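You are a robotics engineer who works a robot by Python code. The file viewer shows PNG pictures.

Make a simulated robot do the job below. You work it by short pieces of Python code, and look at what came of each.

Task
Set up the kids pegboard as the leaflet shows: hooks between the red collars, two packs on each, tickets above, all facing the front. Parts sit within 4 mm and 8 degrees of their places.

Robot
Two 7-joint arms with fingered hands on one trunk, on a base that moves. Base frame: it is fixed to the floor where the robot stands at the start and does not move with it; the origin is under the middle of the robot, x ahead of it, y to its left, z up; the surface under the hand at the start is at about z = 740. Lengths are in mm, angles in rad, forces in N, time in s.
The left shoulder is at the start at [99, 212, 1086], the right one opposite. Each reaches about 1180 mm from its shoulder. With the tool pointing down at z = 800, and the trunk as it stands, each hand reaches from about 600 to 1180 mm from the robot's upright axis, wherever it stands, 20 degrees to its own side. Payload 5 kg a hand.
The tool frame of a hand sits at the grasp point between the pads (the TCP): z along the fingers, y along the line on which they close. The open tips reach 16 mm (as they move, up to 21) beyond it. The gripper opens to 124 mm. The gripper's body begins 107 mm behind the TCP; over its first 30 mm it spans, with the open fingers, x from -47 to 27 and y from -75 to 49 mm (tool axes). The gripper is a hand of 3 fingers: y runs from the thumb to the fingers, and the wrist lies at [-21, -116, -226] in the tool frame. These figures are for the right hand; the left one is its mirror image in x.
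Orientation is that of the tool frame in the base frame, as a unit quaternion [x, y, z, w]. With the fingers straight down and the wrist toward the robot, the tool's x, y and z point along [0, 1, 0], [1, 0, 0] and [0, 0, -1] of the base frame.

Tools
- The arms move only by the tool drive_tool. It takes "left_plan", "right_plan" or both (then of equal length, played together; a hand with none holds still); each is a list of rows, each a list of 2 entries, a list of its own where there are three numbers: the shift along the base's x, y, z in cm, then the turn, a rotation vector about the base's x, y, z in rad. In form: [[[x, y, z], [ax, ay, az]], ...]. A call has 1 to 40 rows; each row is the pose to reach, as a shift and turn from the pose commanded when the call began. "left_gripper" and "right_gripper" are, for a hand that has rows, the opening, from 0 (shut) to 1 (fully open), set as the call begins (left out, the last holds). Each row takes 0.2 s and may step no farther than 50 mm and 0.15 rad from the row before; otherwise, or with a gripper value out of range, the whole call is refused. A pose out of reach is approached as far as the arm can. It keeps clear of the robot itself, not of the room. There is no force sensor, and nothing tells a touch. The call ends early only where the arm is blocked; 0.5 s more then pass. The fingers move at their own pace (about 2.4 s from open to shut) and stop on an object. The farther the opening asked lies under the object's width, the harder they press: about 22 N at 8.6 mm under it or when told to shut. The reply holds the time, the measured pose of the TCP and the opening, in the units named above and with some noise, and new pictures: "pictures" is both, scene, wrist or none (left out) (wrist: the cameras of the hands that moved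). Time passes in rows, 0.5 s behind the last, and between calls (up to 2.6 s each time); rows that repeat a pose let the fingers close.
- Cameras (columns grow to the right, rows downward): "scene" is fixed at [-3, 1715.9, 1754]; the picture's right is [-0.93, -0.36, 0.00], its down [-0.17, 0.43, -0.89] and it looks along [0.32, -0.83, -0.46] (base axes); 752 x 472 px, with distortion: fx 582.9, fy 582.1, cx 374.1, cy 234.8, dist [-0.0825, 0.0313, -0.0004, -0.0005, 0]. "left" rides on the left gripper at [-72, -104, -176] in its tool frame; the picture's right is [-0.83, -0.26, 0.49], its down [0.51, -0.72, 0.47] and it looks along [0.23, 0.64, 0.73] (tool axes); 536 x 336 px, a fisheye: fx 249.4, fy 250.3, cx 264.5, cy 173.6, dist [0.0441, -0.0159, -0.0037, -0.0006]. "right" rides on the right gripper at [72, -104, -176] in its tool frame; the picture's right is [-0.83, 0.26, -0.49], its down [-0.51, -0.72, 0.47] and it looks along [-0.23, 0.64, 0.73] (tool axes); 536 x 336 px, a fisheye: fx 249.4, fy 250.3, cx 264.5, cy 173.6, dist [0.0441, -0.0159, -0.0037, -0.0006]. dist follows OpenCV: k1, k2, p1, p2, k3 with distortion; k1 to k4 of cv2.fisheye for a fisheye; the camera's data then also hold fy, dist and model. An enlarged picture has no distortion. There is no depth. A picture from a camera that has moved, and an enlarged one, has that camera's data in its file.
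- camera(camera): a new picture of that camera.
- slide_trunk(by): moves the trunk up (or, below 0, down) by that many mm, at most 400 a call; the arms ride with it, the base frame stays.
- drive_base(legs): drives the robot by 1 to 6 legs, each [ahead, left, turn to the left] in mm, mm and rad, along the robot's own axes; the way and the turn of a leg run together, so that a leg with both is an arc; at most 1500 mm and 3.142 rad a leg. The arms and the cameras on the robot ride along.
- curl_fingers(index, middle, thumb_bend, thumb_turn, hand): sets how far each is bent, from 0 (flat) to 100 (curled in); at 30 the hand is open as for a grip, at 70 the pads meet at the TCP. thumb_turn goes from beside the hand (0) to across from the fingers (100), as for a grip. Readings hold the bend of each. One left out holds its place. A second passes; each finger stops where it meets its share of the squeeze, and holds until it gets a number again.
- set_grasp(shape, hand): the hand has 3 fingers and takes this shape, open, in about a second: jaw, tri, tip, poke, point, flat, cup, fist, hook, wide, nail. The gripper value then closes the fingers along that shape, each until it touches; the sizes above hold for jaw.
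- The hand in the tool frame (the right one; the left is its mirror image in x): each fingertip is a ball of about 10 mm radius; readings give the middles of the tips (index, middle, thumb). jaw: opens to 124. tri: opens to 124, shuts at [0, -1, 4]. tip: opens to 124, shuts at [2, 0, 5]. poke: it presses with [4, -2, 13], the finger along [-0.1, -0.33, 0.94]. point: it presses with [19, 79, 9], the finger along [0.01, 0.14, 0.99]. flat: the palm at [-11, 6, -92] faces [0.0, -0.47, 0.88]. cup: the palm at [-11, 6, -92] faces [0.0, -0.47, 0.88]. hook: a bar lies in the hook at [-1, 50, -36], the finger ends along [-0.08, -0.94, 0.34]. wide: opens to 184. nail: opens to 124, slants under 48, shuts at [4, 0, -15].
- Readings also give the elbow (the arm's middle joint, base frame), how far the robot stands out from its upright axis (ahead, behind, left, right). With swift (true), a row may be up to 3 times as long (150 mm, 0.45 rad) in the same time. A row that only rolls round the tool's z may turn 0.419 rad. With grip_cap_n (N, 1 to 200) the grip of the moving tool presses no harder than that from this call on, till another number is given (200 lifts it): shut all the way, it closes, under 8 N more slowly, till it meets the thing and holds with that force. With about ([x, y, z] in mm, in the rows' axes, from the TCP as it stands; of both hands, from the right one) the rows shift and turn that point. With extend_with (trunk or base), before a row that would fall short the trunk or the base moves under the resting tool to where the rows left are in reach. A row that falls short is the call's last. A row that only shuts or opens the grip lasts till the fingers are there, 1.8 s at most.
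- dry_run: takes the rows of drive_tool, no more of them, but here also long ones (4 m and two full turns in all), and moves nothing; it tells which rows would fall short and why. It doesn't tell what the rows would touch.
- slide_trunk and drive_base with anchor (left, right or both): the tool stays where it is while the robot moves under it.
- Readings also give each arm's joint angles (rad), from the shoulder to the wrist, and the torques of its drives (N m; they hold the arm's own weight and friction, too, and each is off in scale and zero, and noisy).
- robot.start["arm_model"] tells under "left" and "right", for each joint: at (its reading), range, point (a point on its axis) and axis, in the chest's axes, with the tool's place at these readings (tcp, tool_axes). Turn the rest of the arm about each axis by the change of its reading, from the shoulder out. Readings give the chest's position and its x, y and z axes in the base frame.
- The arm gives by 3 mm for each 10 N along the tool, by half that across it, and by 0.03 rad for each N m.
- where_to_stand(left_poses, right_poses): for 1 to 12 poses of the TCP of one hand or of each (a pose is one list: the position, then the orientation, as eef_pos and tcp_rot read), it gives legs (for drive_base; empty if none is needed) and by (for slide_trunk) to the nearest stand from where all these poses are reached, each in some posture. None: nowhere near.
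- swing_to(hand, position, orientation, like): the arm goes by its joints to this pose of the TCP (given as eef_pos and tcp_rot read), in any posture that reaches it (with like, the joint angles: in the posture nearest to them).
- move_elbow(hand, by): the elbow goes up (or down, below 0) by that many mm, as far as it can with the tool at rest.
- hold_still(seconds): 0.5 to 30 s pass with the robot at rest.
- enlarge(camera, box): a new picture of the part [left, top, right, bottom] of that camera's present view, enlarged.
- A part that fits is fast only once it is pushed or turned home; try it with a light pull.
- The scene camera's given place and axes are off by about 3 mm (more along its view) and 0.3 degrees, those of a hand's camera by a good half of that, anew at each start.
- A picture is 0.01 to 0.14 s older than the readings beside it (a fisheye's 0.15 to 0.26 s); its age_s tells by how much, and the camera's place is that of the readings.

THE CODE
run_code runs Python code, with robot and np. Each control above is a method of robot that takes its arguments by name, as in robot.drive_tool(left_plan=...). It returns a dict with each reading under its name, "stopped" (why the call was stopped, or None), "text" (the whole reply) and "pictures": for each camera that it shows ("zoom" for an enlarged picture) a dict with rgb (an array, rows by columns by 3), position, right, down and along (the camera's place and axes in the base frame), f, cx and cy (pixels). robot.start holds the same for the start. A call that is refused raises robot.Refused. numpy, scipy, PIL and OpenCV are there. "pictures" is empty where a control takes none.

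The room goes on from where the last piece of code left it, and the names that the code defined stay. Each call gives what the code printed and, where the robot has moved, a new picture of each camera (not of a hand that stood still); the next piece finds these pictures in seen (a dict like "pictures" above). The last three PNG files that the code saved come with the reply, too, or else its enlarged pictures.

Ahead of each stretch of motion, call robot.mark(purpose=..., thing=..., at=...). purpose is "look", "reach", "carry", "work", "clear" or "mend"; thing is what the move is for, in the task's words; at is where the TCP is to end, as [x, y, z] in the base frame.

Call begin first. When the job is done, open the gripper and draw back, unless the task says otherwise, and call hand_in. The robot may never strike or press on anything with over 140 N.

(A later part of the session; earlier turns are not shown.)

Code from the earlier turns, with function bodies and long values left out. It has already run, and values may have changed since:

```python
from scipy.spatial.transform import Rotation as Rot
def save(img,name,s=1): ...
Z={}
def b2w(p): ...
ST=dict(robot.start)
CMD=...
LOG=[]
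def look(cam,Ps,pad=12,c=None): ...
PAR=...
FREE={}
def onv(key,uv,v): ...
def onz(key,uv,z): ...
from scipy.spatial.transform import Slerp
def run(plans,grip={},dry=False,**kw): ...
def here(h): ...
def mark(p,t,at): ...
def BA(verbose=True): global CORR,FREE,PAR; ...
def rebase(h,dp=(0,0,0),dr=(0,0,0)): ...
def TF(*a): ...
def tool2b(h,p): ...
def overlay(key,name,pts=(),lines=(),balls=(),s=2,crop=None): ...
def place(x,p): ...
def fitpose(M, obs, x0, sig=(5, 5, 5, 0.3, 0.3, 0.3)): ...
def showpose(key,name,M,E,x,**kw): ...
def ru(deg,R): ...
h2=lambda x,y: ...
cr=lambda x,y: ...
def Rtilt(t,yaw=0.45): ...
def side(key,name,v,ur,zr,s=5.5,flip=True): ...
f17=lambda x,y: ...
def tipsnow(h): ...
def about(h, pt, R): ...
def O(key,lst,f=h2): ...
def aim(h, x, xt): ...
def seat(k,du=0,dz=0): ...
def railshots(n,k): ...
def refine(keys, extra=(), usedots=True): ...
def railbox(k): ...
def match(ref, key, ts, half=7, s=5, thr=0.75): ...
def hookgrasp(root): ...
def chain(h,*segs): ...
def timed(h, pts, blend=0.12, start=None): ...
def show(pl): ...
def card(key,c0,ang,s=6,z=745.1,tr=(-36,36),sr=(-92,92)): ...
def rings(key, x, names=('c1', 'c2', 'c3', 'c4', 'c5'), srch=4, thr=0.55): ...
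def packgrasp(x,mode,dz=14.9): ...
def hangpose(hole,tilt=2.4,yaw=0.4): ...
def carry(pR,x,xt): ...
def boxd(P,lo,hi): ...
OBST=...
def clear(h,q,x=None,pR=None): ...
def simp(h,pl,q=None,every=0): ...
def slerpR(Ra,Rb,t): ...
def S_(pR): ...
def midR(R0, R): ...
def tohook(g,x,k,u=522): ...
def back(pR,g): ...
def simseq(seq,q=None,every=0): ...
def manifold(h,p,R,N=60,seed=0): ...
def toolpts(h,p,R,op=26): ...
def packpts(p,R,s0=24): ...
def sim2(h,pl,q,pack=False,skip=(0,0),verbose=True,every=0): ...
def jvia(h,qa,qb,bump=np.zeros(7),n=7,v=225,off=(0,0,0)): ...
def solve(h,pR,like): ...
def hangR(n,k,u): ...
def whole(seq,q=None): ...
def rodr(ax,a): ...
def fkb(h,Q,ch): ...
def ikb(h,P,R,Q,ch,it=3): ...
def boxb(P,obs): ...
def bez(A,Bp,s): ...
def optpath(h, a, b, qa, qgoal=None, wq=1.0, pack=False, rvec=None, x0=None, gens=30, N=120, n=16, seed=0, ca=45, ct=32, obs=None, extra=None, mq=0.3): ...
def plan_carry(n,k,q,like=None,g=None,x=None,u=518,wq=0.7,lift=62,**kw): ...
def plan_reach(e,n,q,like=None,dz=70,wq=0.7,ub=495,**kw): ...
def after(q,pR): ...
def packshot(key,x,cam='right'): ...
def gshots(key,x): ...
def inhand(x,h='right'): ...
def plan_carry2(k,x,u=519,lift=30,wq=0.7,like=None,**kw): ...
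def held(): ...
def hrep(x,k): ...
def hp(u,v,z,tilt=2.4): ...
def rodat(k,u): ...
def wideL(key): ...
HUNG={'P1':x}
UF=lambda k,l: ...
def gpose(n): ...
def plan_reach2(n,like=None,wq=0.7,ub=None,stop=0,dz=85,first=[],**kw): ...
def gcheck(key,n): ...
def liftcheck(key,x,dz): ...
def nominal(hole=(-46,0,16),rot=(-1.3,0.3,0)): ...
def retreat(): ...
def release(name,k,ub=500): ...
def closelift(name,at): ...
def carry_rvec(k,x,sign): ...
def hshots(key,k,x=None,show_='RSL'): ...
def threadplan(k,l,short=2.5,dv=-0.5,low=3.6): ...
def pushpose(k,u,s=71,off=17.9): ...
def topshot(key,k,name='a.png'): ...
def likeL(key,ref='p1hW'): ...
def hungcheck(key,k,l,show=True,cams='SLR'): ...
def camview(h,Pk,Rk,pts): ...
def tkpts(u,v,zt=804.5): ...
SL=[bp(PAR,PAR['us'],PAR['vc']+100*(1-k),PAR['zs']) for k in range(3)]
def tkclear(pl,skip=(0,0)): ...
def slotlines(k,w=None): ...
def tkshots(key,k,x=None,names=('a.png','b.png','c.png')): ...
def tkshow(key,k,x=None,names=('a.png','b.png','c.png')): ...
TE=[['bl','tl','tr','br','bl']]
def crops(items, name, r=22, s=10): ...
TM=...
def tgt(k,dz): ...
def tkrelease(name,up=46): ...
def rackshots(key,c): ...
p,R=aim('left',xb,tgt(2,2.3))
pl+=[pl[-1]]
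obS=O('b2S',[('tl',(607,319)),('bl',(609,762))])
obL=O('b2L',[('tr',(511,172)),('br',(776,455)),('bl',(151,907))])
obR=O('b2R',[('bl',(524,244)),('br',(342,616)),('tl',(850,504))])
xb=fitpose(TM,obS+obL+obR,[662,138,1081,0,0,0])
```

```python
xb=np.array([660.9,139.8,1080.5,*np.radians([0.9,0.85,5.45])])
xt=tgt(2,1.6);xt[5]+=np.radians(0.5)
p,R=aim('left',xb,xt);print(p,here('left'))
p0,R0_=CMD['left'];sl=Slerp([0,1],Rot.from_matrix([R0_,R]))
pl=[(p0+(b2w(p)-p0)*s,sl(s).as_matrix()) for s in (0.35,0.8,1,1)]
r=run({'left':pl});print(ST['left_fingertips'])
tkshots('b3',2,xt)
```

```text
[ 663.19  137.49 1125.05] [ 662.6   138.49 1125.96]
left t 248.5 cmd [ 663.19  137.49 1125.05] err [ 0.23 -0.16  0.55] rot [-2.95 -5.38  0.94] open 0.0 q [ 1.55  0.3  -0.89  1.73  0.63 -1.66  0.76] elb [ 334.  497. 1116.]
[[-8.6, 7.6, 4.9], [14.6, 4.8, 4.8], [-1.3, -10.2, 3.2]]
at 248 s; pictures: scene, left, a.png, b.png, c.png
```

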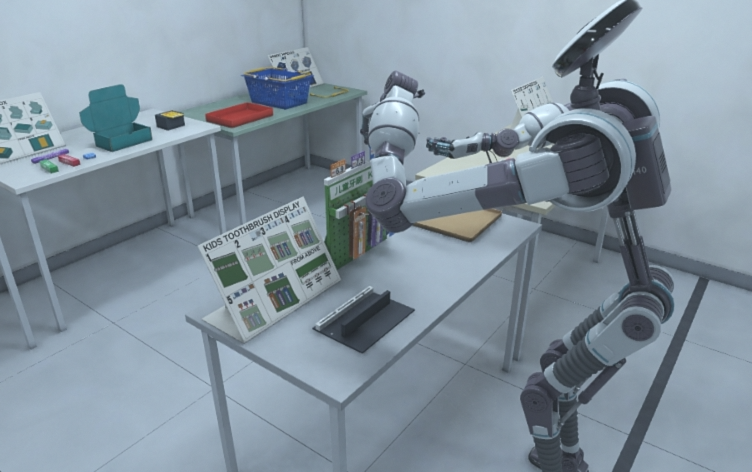

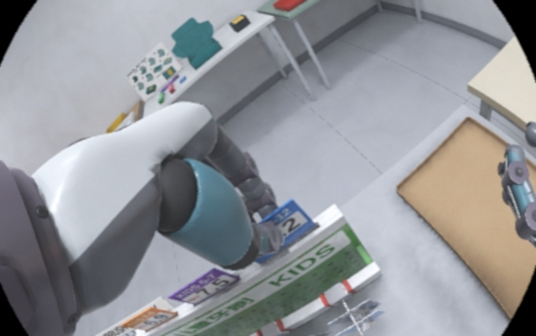

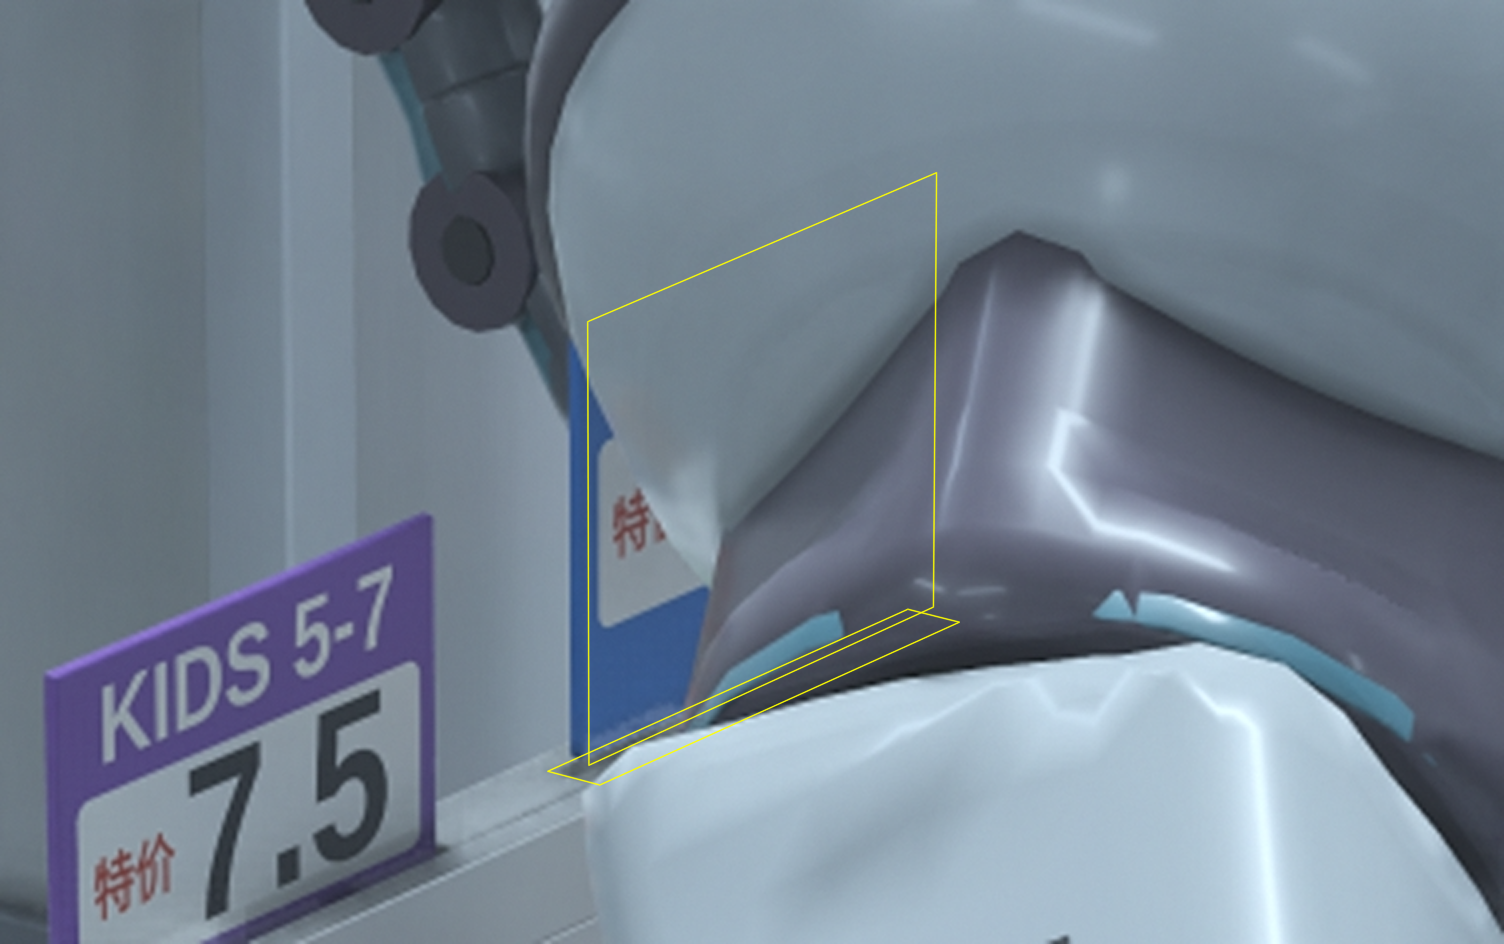

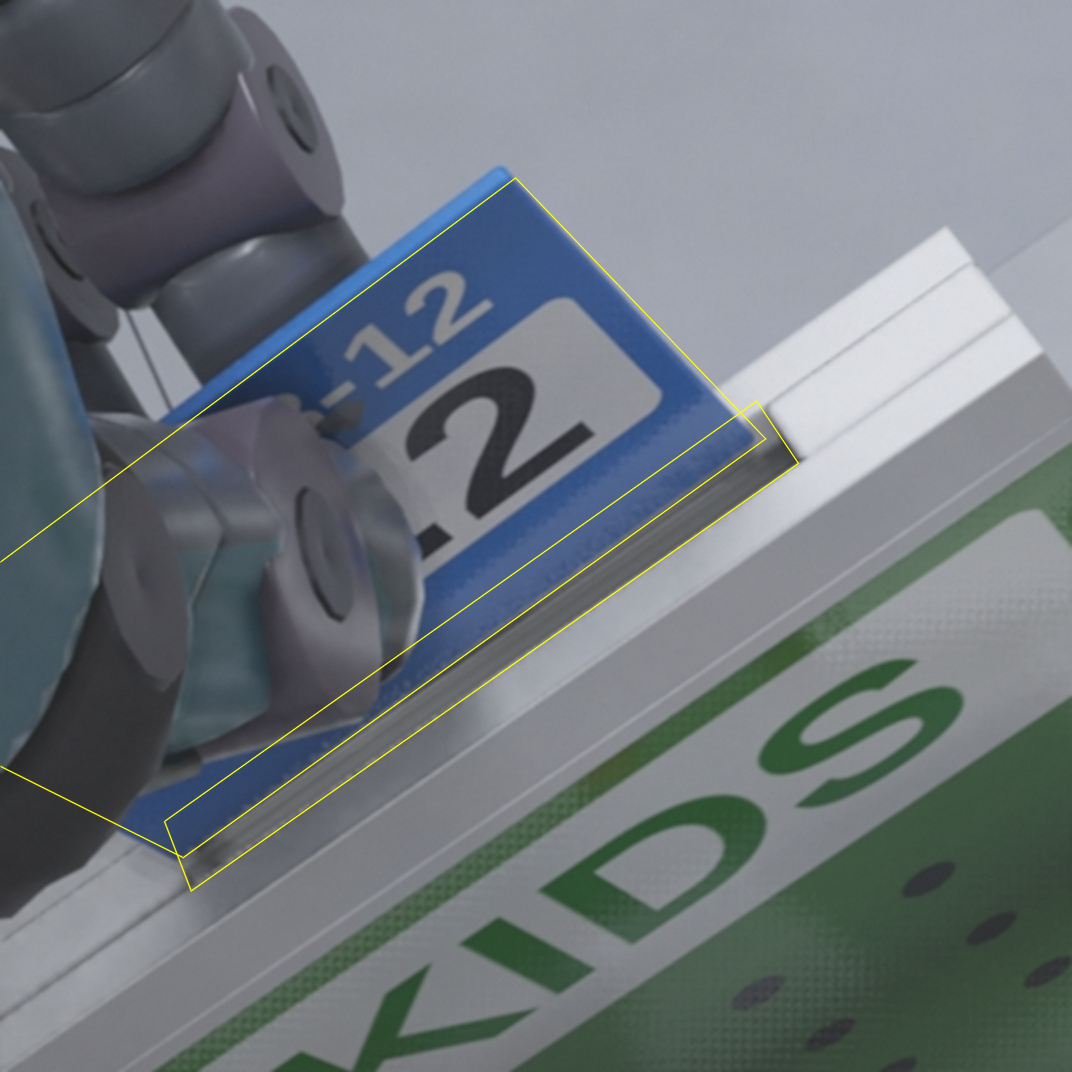

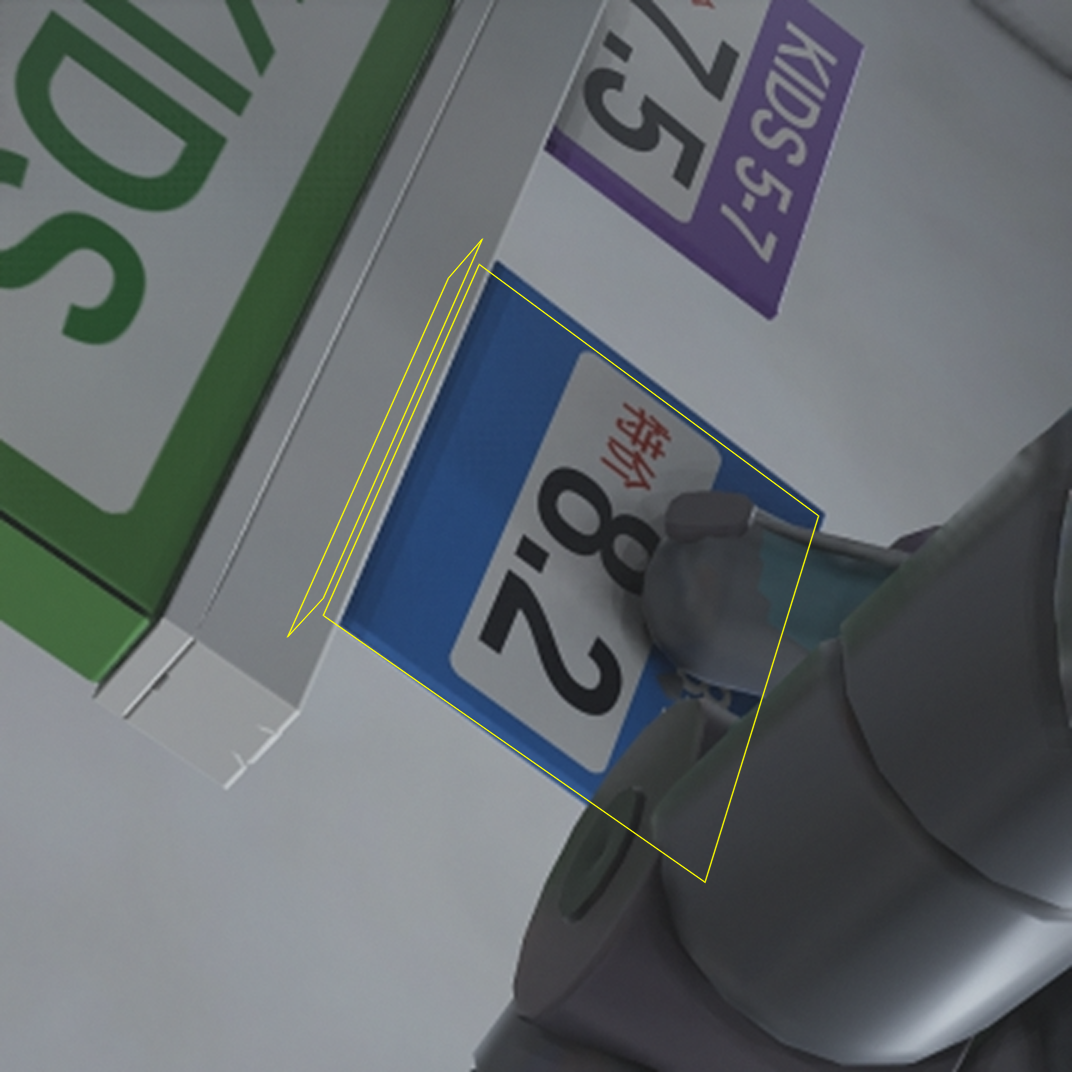

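```python
crops([('b3L',(763,406)),('b3L',(802,461)),('b3L',(189,888)),('b3L',(512,181)),('b3L',(756,438)),('b3L',(176,857)),('b3S',(581,758)),('b3R',(497,262)),('b3R',(346,621)),('b3R',(825,513)),('b3R',(865,45)),('b3R',(777,312))],'a.png',r=18)
refine('b3L',[('b3L',('f','s2'+n),h2(*uv)) for n,uv in [('rb',(763,406)),('rf',(802,461)),('lf',(189,888))]],usedots=False)
Z['b3B']=look('right',[[655,398,780],[655,78,780],[655,78,1080],[655,398,1080]],4)
refine(['b3B'],[('b3R',('f','ptl'),h2(865,45)),('b3R',('f','ptr'),h2(777,312))])
obS=O('b3S',[(('tl','bl'),(579,420)),('bl',(581,758))])
obL=O('b3L',[('tr',(512,181)),('br',(756,438)),('bl',(176,857))])
obR=O('b3R',[('bl',(497,262)),(('br','tr'),(400,657)),('tl',(825,513))])
x=fitpose(TM,obS+obL,[662,138,1081,0,0,0]);x=fitpose(TM,obR+obL,[662,138,1081,0,0,0])
xb=fitpose(TM,obS+obL+obR,[662,138,1081,0,0,0]);print(SL[2])
```

```text
['b3L'] 3 corr [-0.1   0.39  0.25] [-0.18 -0.03  0.17] rms 0.27 [0.25 0.23 0.32]
['b3B'] 29 corr [ 0.44 -0.73  1.19] [-1.64  0.16 -0.65] rms 0.22 [1.11 0.05]
pos [ 662.73  138.92 1080.19] rot deg [ 0.13 -0.31  0.67] sd [0.47 0.37 0.61] [0.58 0.77 0.64] res [0.31 0.2  0.23 0.23 0.29]
pos [ 662.8   139.11 1079.62] rot deg [ 0.36 -0.07  1.1 ] sd [0.45 0.4  0.59] [0.52 0.63 0.53] res [0.66 0.03 0.54 0.24 0.26 0.2 ]
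pos [ 662.72  139.05 1079.91] rot deg [0.27 0.02 0.9 ] sd [0.36 0.35 0.46] [0.5  0.57 0.49] res [0.21 0.44 0.37 0.26 0.2  0.53 0.08 0.73]
[ 662.36  138.19 1077.95]
at 248 s; pictures: a.png
```

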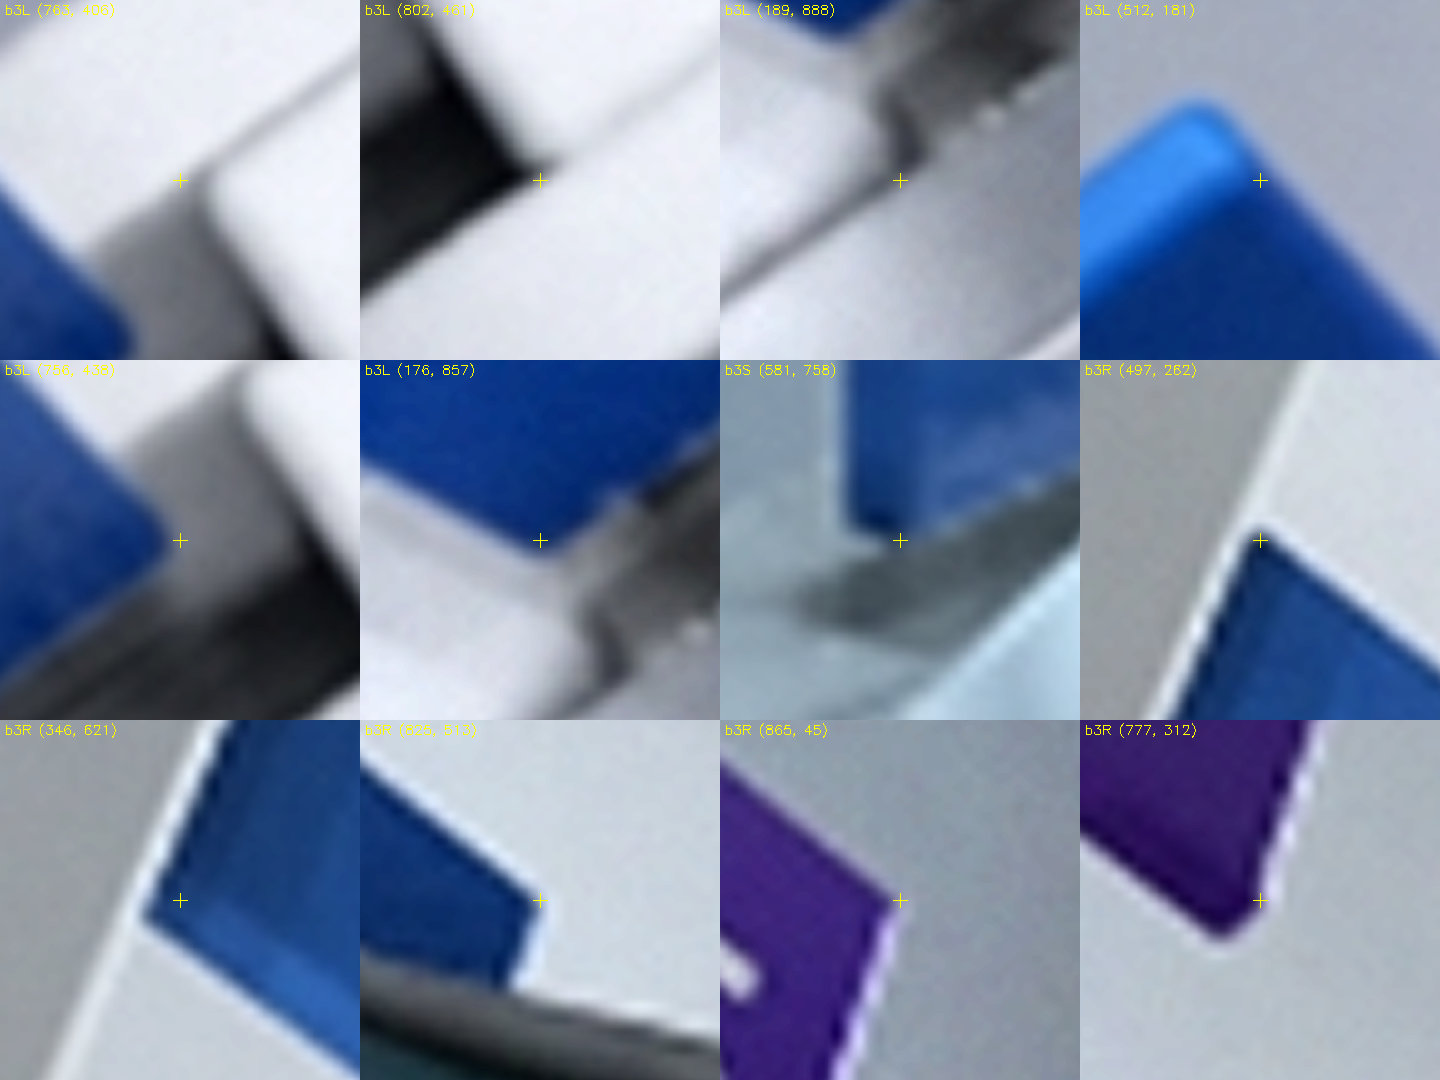

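```python
G=here('left')
pl=timed('left',[(G+[-0.3,-0.85,-0.8],None,7),(G+[-0.3,-0.85,-18.2],None,22)]);pl+=[pl[-1]]
r=run({'left':pl});print(ST['left_fingertips'],ST['left_joint torques'],LOG[-2]['left_joint torques'])
tkshots('b4',2,tgt(2,-14))
```

```text
left t 250.1 cmd [ 662.89  136.64 1106.85] err [-0.52  0.38  2.85] rot [-2.9  -5.43 -0.74] open 0.0 q [ 1.53  0.3  -0.9   1.74  0.62 -1.64  0.77] elb [ 327.  501. 1106.]
[[-8.6, 7.6, 4.9], [15.5, 5.6, 3.7], [-1.3, -10.2, 3.2]] [42.53, -0.84, 13.19, 3.97, -0.19, 0.59, 0.07] [45.7, -0.47, 15.09, 4.59, -0.7, 1.33, 0.28]
at 250 s; pictures: scene, left, a.png, b.png, c.png
```

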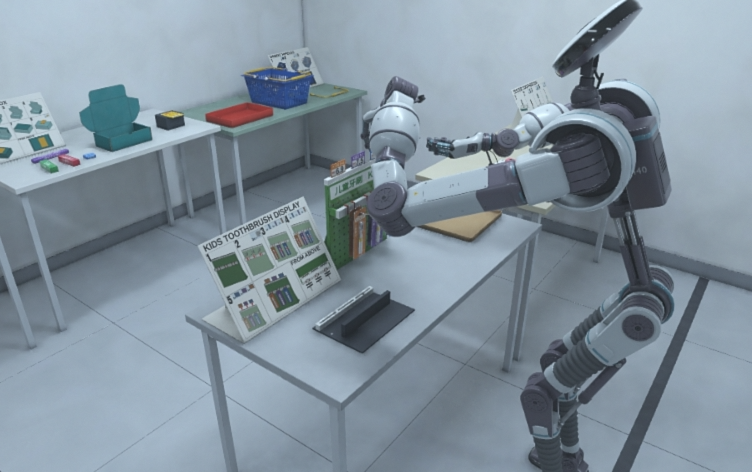

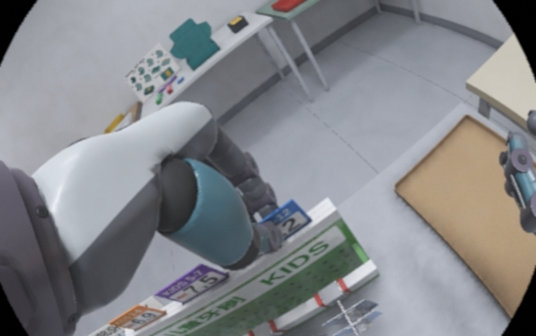

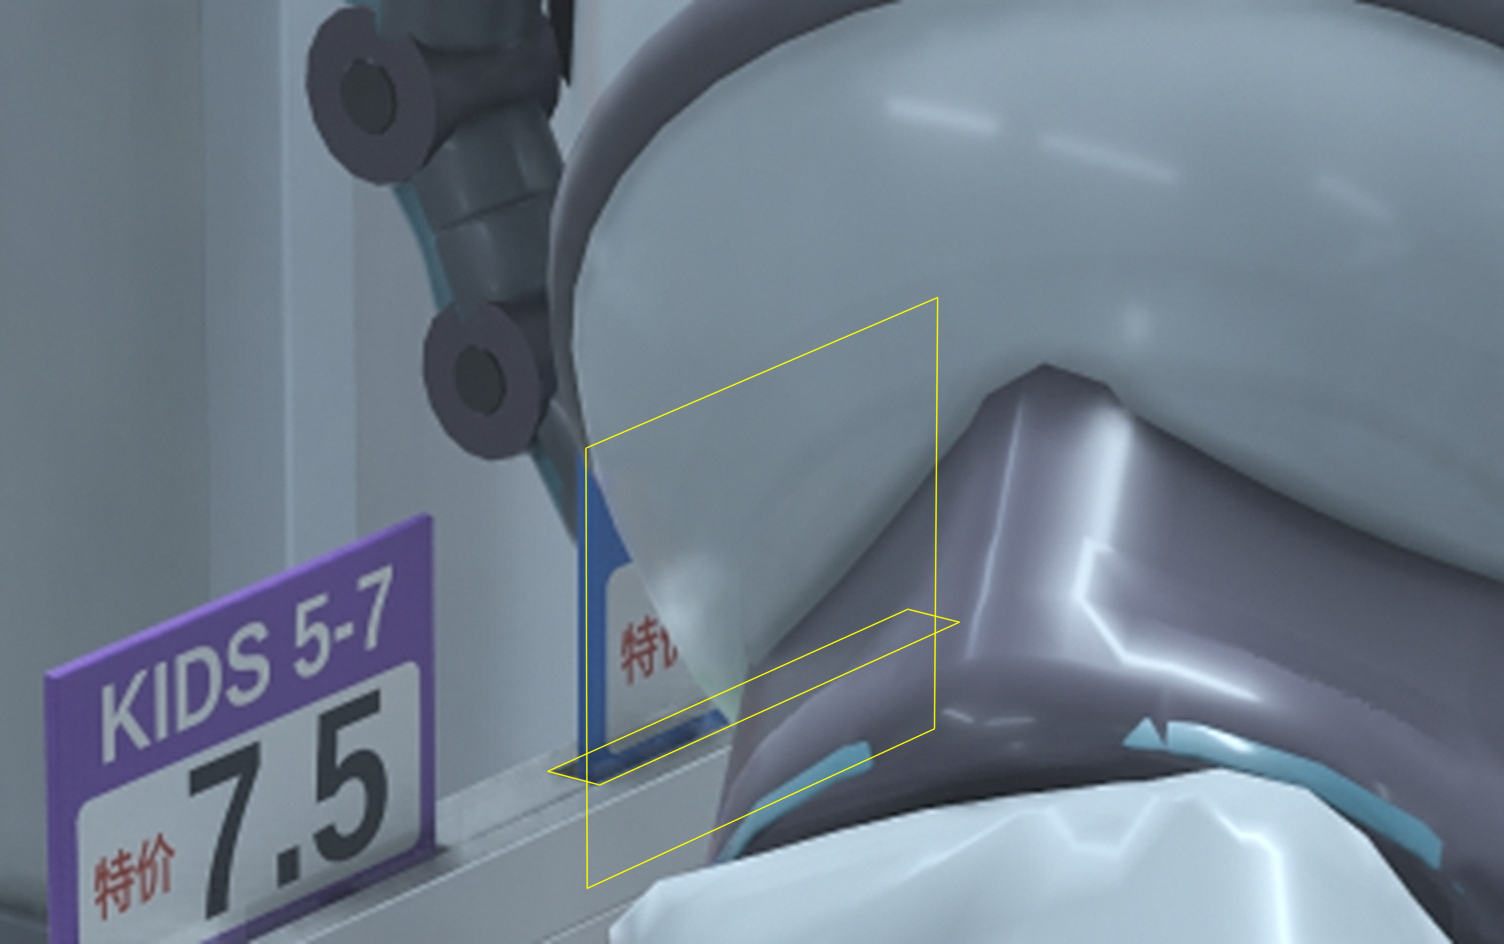

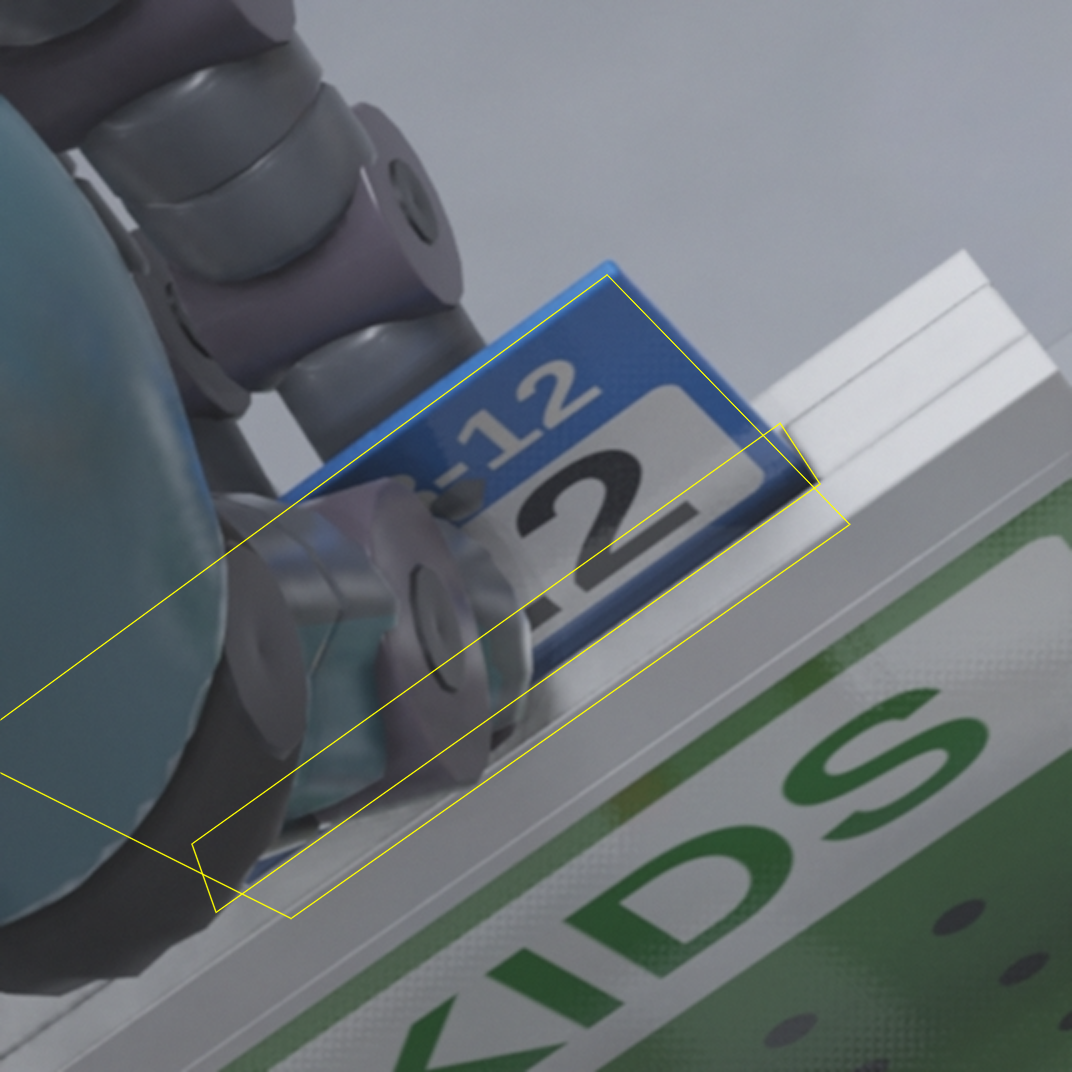

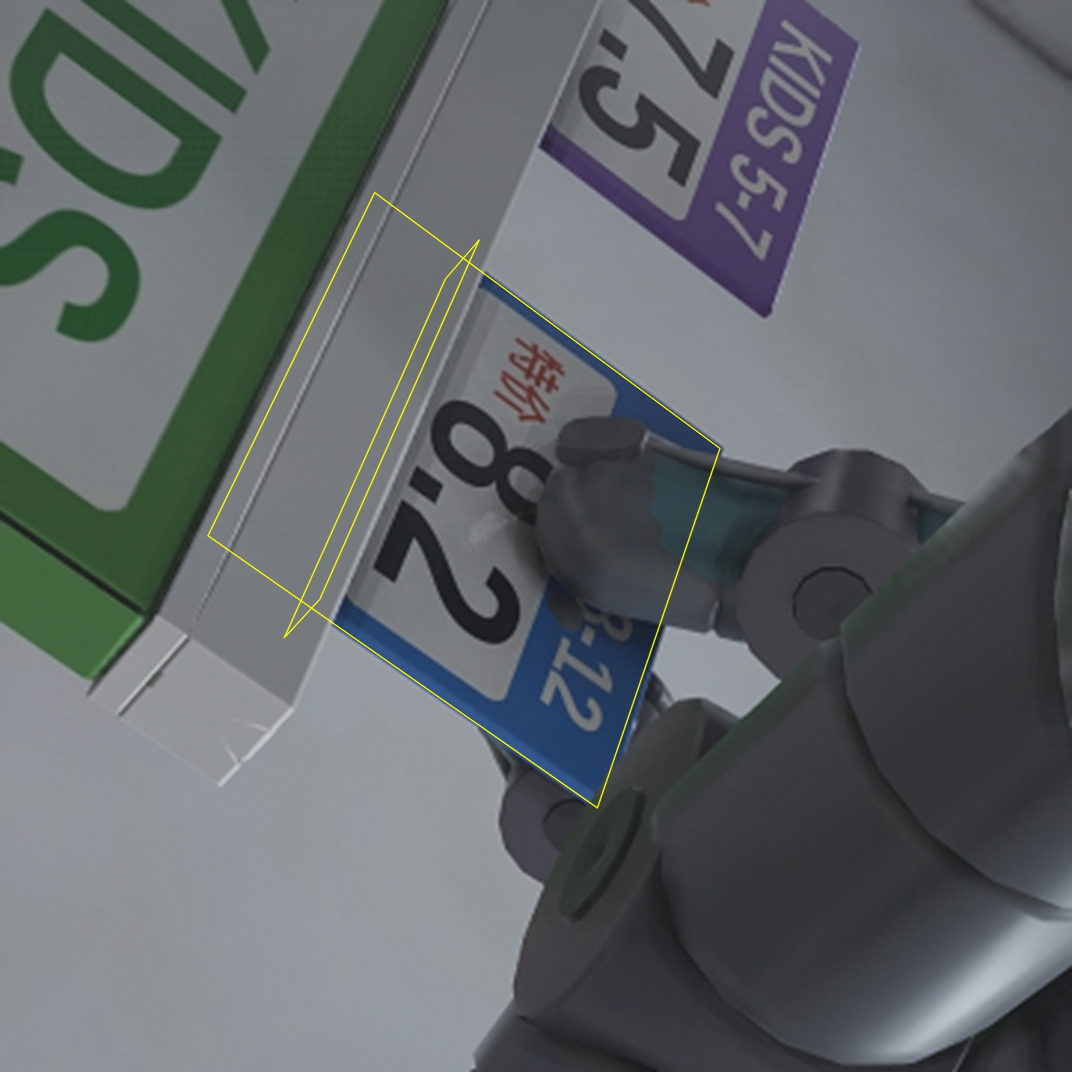

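```python
G=here('left');Rn=CMD['left'][1];E=np.array([455,570,930.]);RE=Rtilt(22,0)
OBST['tk2']=([659,102,1078],[666,174,1120])
pl=[(b2w(G+[0,0,0.8]),Rn),(b2w(G+[0,0,1.8]),Rn)]
pl+=timed('left',[(G+[0,0,52],None,90),(G+[-90,25,62],None,200),((485,360,1080),Rtilt(12,-3),220),(E,RE,220)],start=pl[-1])
q,inf=sim2('left',pl,np.array(ST['left_joint angles']),skip=(6,0));show(pl)
# the fully opening fingers, too, must stay clear
w=1e9
for i,(p,R) in enumerate(pl[6:]):
    for a,rr in toolpts('left',p,R,op=min(124,52*0.2*(i+7))):
        for k,(lo,hi) in OBST.items(): w=min(w,boxd(np.array([a]),lo,hi).min()-rr)
print('open fingers clear',w)
assert inf['m']>0.1 and w>12
mark('clear','blue ticket',E)
r=run({'left':pl},{'left':1.0})
Z['fS']=look('scene',[SL[0]+[0,50,-20],SL[0]+[0,50,50],SL[2]+[0,-50,-20],SL[2]+[0,-50,50]],2)
overlay('fS','a.png',lines=[[place(tgt(k,-14),TM[a]) for a in TE[0]] for k in(0,1,2)])
Z['fW']=look('scene',[[655,400,1125],[655,76,1125],[540,400,790],[540,76,790],[655,400,740]],6);save(Z['fW']['rgb'],'b.png',2)
```

```text
n 21 err 0.0 margin 0.14 dq 0.15 | arm 67 hand-tk2 r0 | tool 41 fing-tk2 r6 q [ 0.38  1.43 -0.39  2.23  0.24 -0.67  1.22] elb [-100.  820. 1205.]
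21 rows [(663, 137, 1108), (663, 137, 1109), (663, 137, 1117), (663, 137, 1132), (660, 137, 1149), (643, 142, 1160), (610, 152, 1164), (578, 168, 1164), (557, 198, 1153), (541, 233, 1137), (526, 268, 1121), (510, 304, 1105), (495, 340, 1089), (484, 374, 1069), (478, 409, 1045), (473, 443, 1021), (468, 477, 997), (463, 511, 972), (459, 543, 949), (456, 565, 933), (455, 570, 930)]
open fingers clear 36.408508052092195
left t 257.6 cmd [455. 570. 930.] err [0.51 0.06 0.1 ] rot [ 2.17  3.23 -4.18] open 124.0 q [ 0.42  1.45 -0.43  2.23  0.23 -0.67  1.24] elb [ -96.  819. 1211.]
at 258 s; pictures: scene, left, a.png, b.png
```

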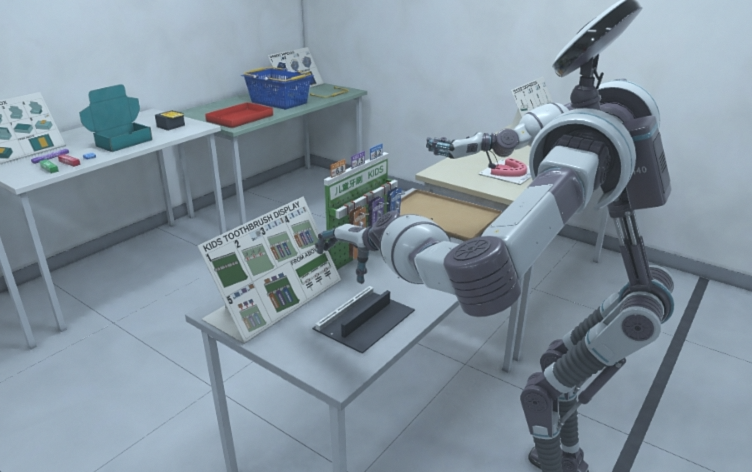

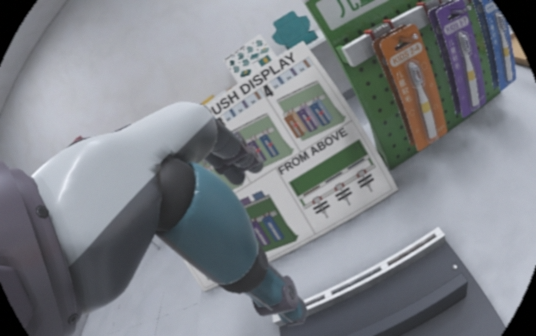

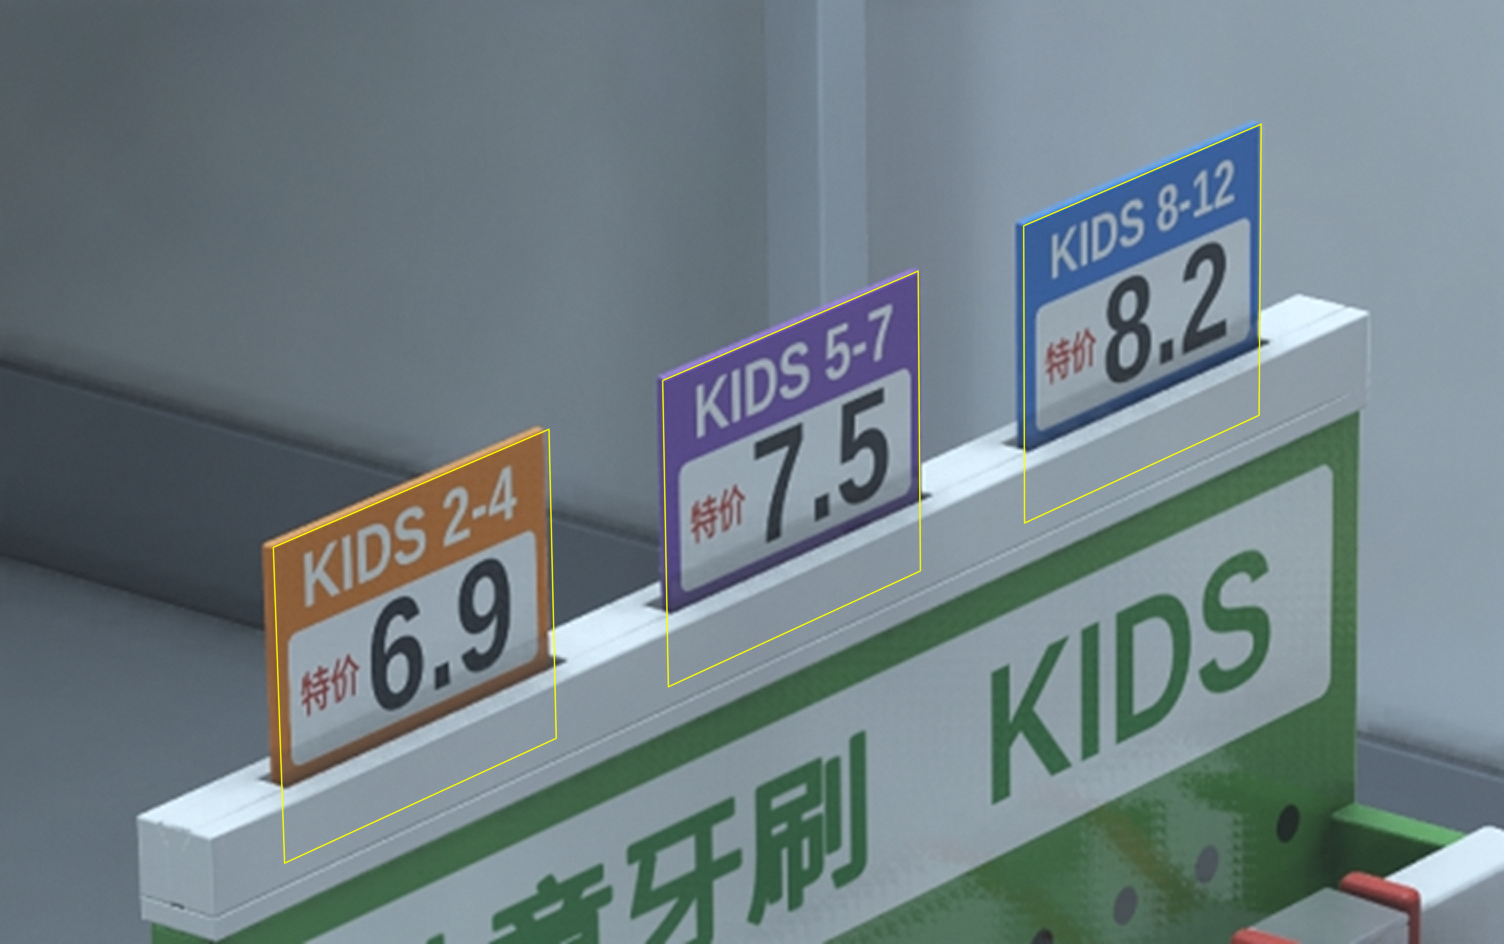

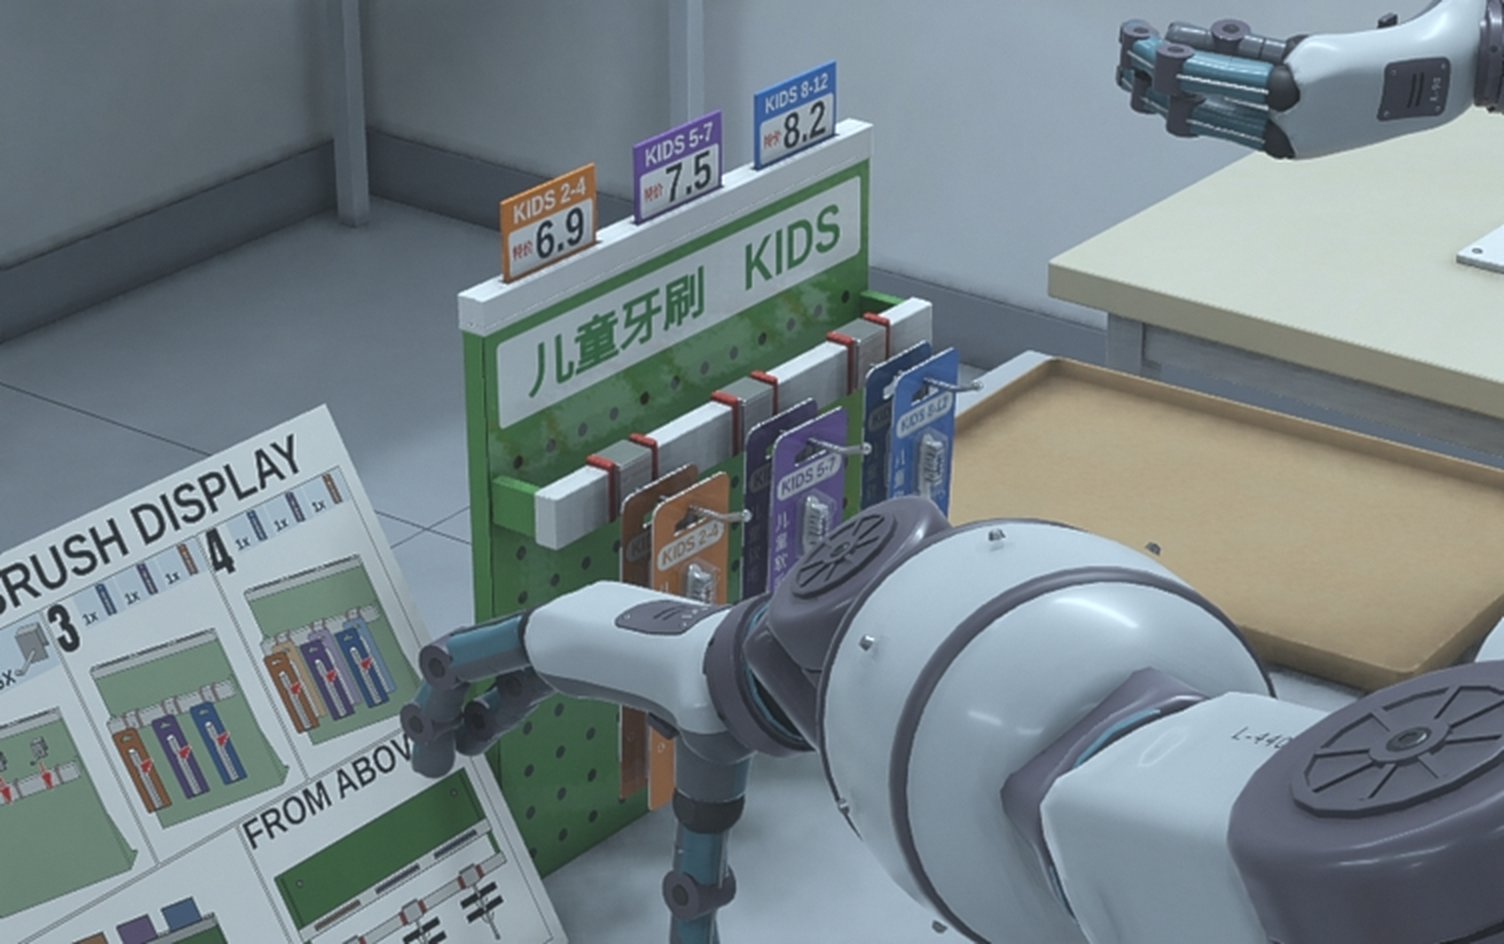

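```python
for k,n in enumerate(['a.png','b.png','c.png']): topshot('end%d'%k,k,n)
print(HUNG);print([[UF(k,l) for l in (0,1)] for k in range(3)])
```

```text
{'P1': array([596.99, 238.43, 893.63,   0.  ,  -1.61,  -0.02]), 'O1': array([594.99, 338.79, 893.54,  -0.  ,  -1.61,  -0.  ]), 'B1': array([594.52, 138.45, 893.72,   0.01,  -1.61,   0.  ]), 'O2': array([571.85, 338.98, 894.06,   0.02,  -1.61,   0.01]), 'P2': array([578.73, 238.36, 894.12,  -0.01,  -1.61,  -0.04]), 'B2': array([575.7 , 137.71, 894.04,  -0.06,  -1.61,  -0.08])}
[[591.45, 573.45], [592.1500000000001, 574.1500000000001], [592.85, 574.85]]
at 258 s; pictures: a.png, b.png, c.png
```

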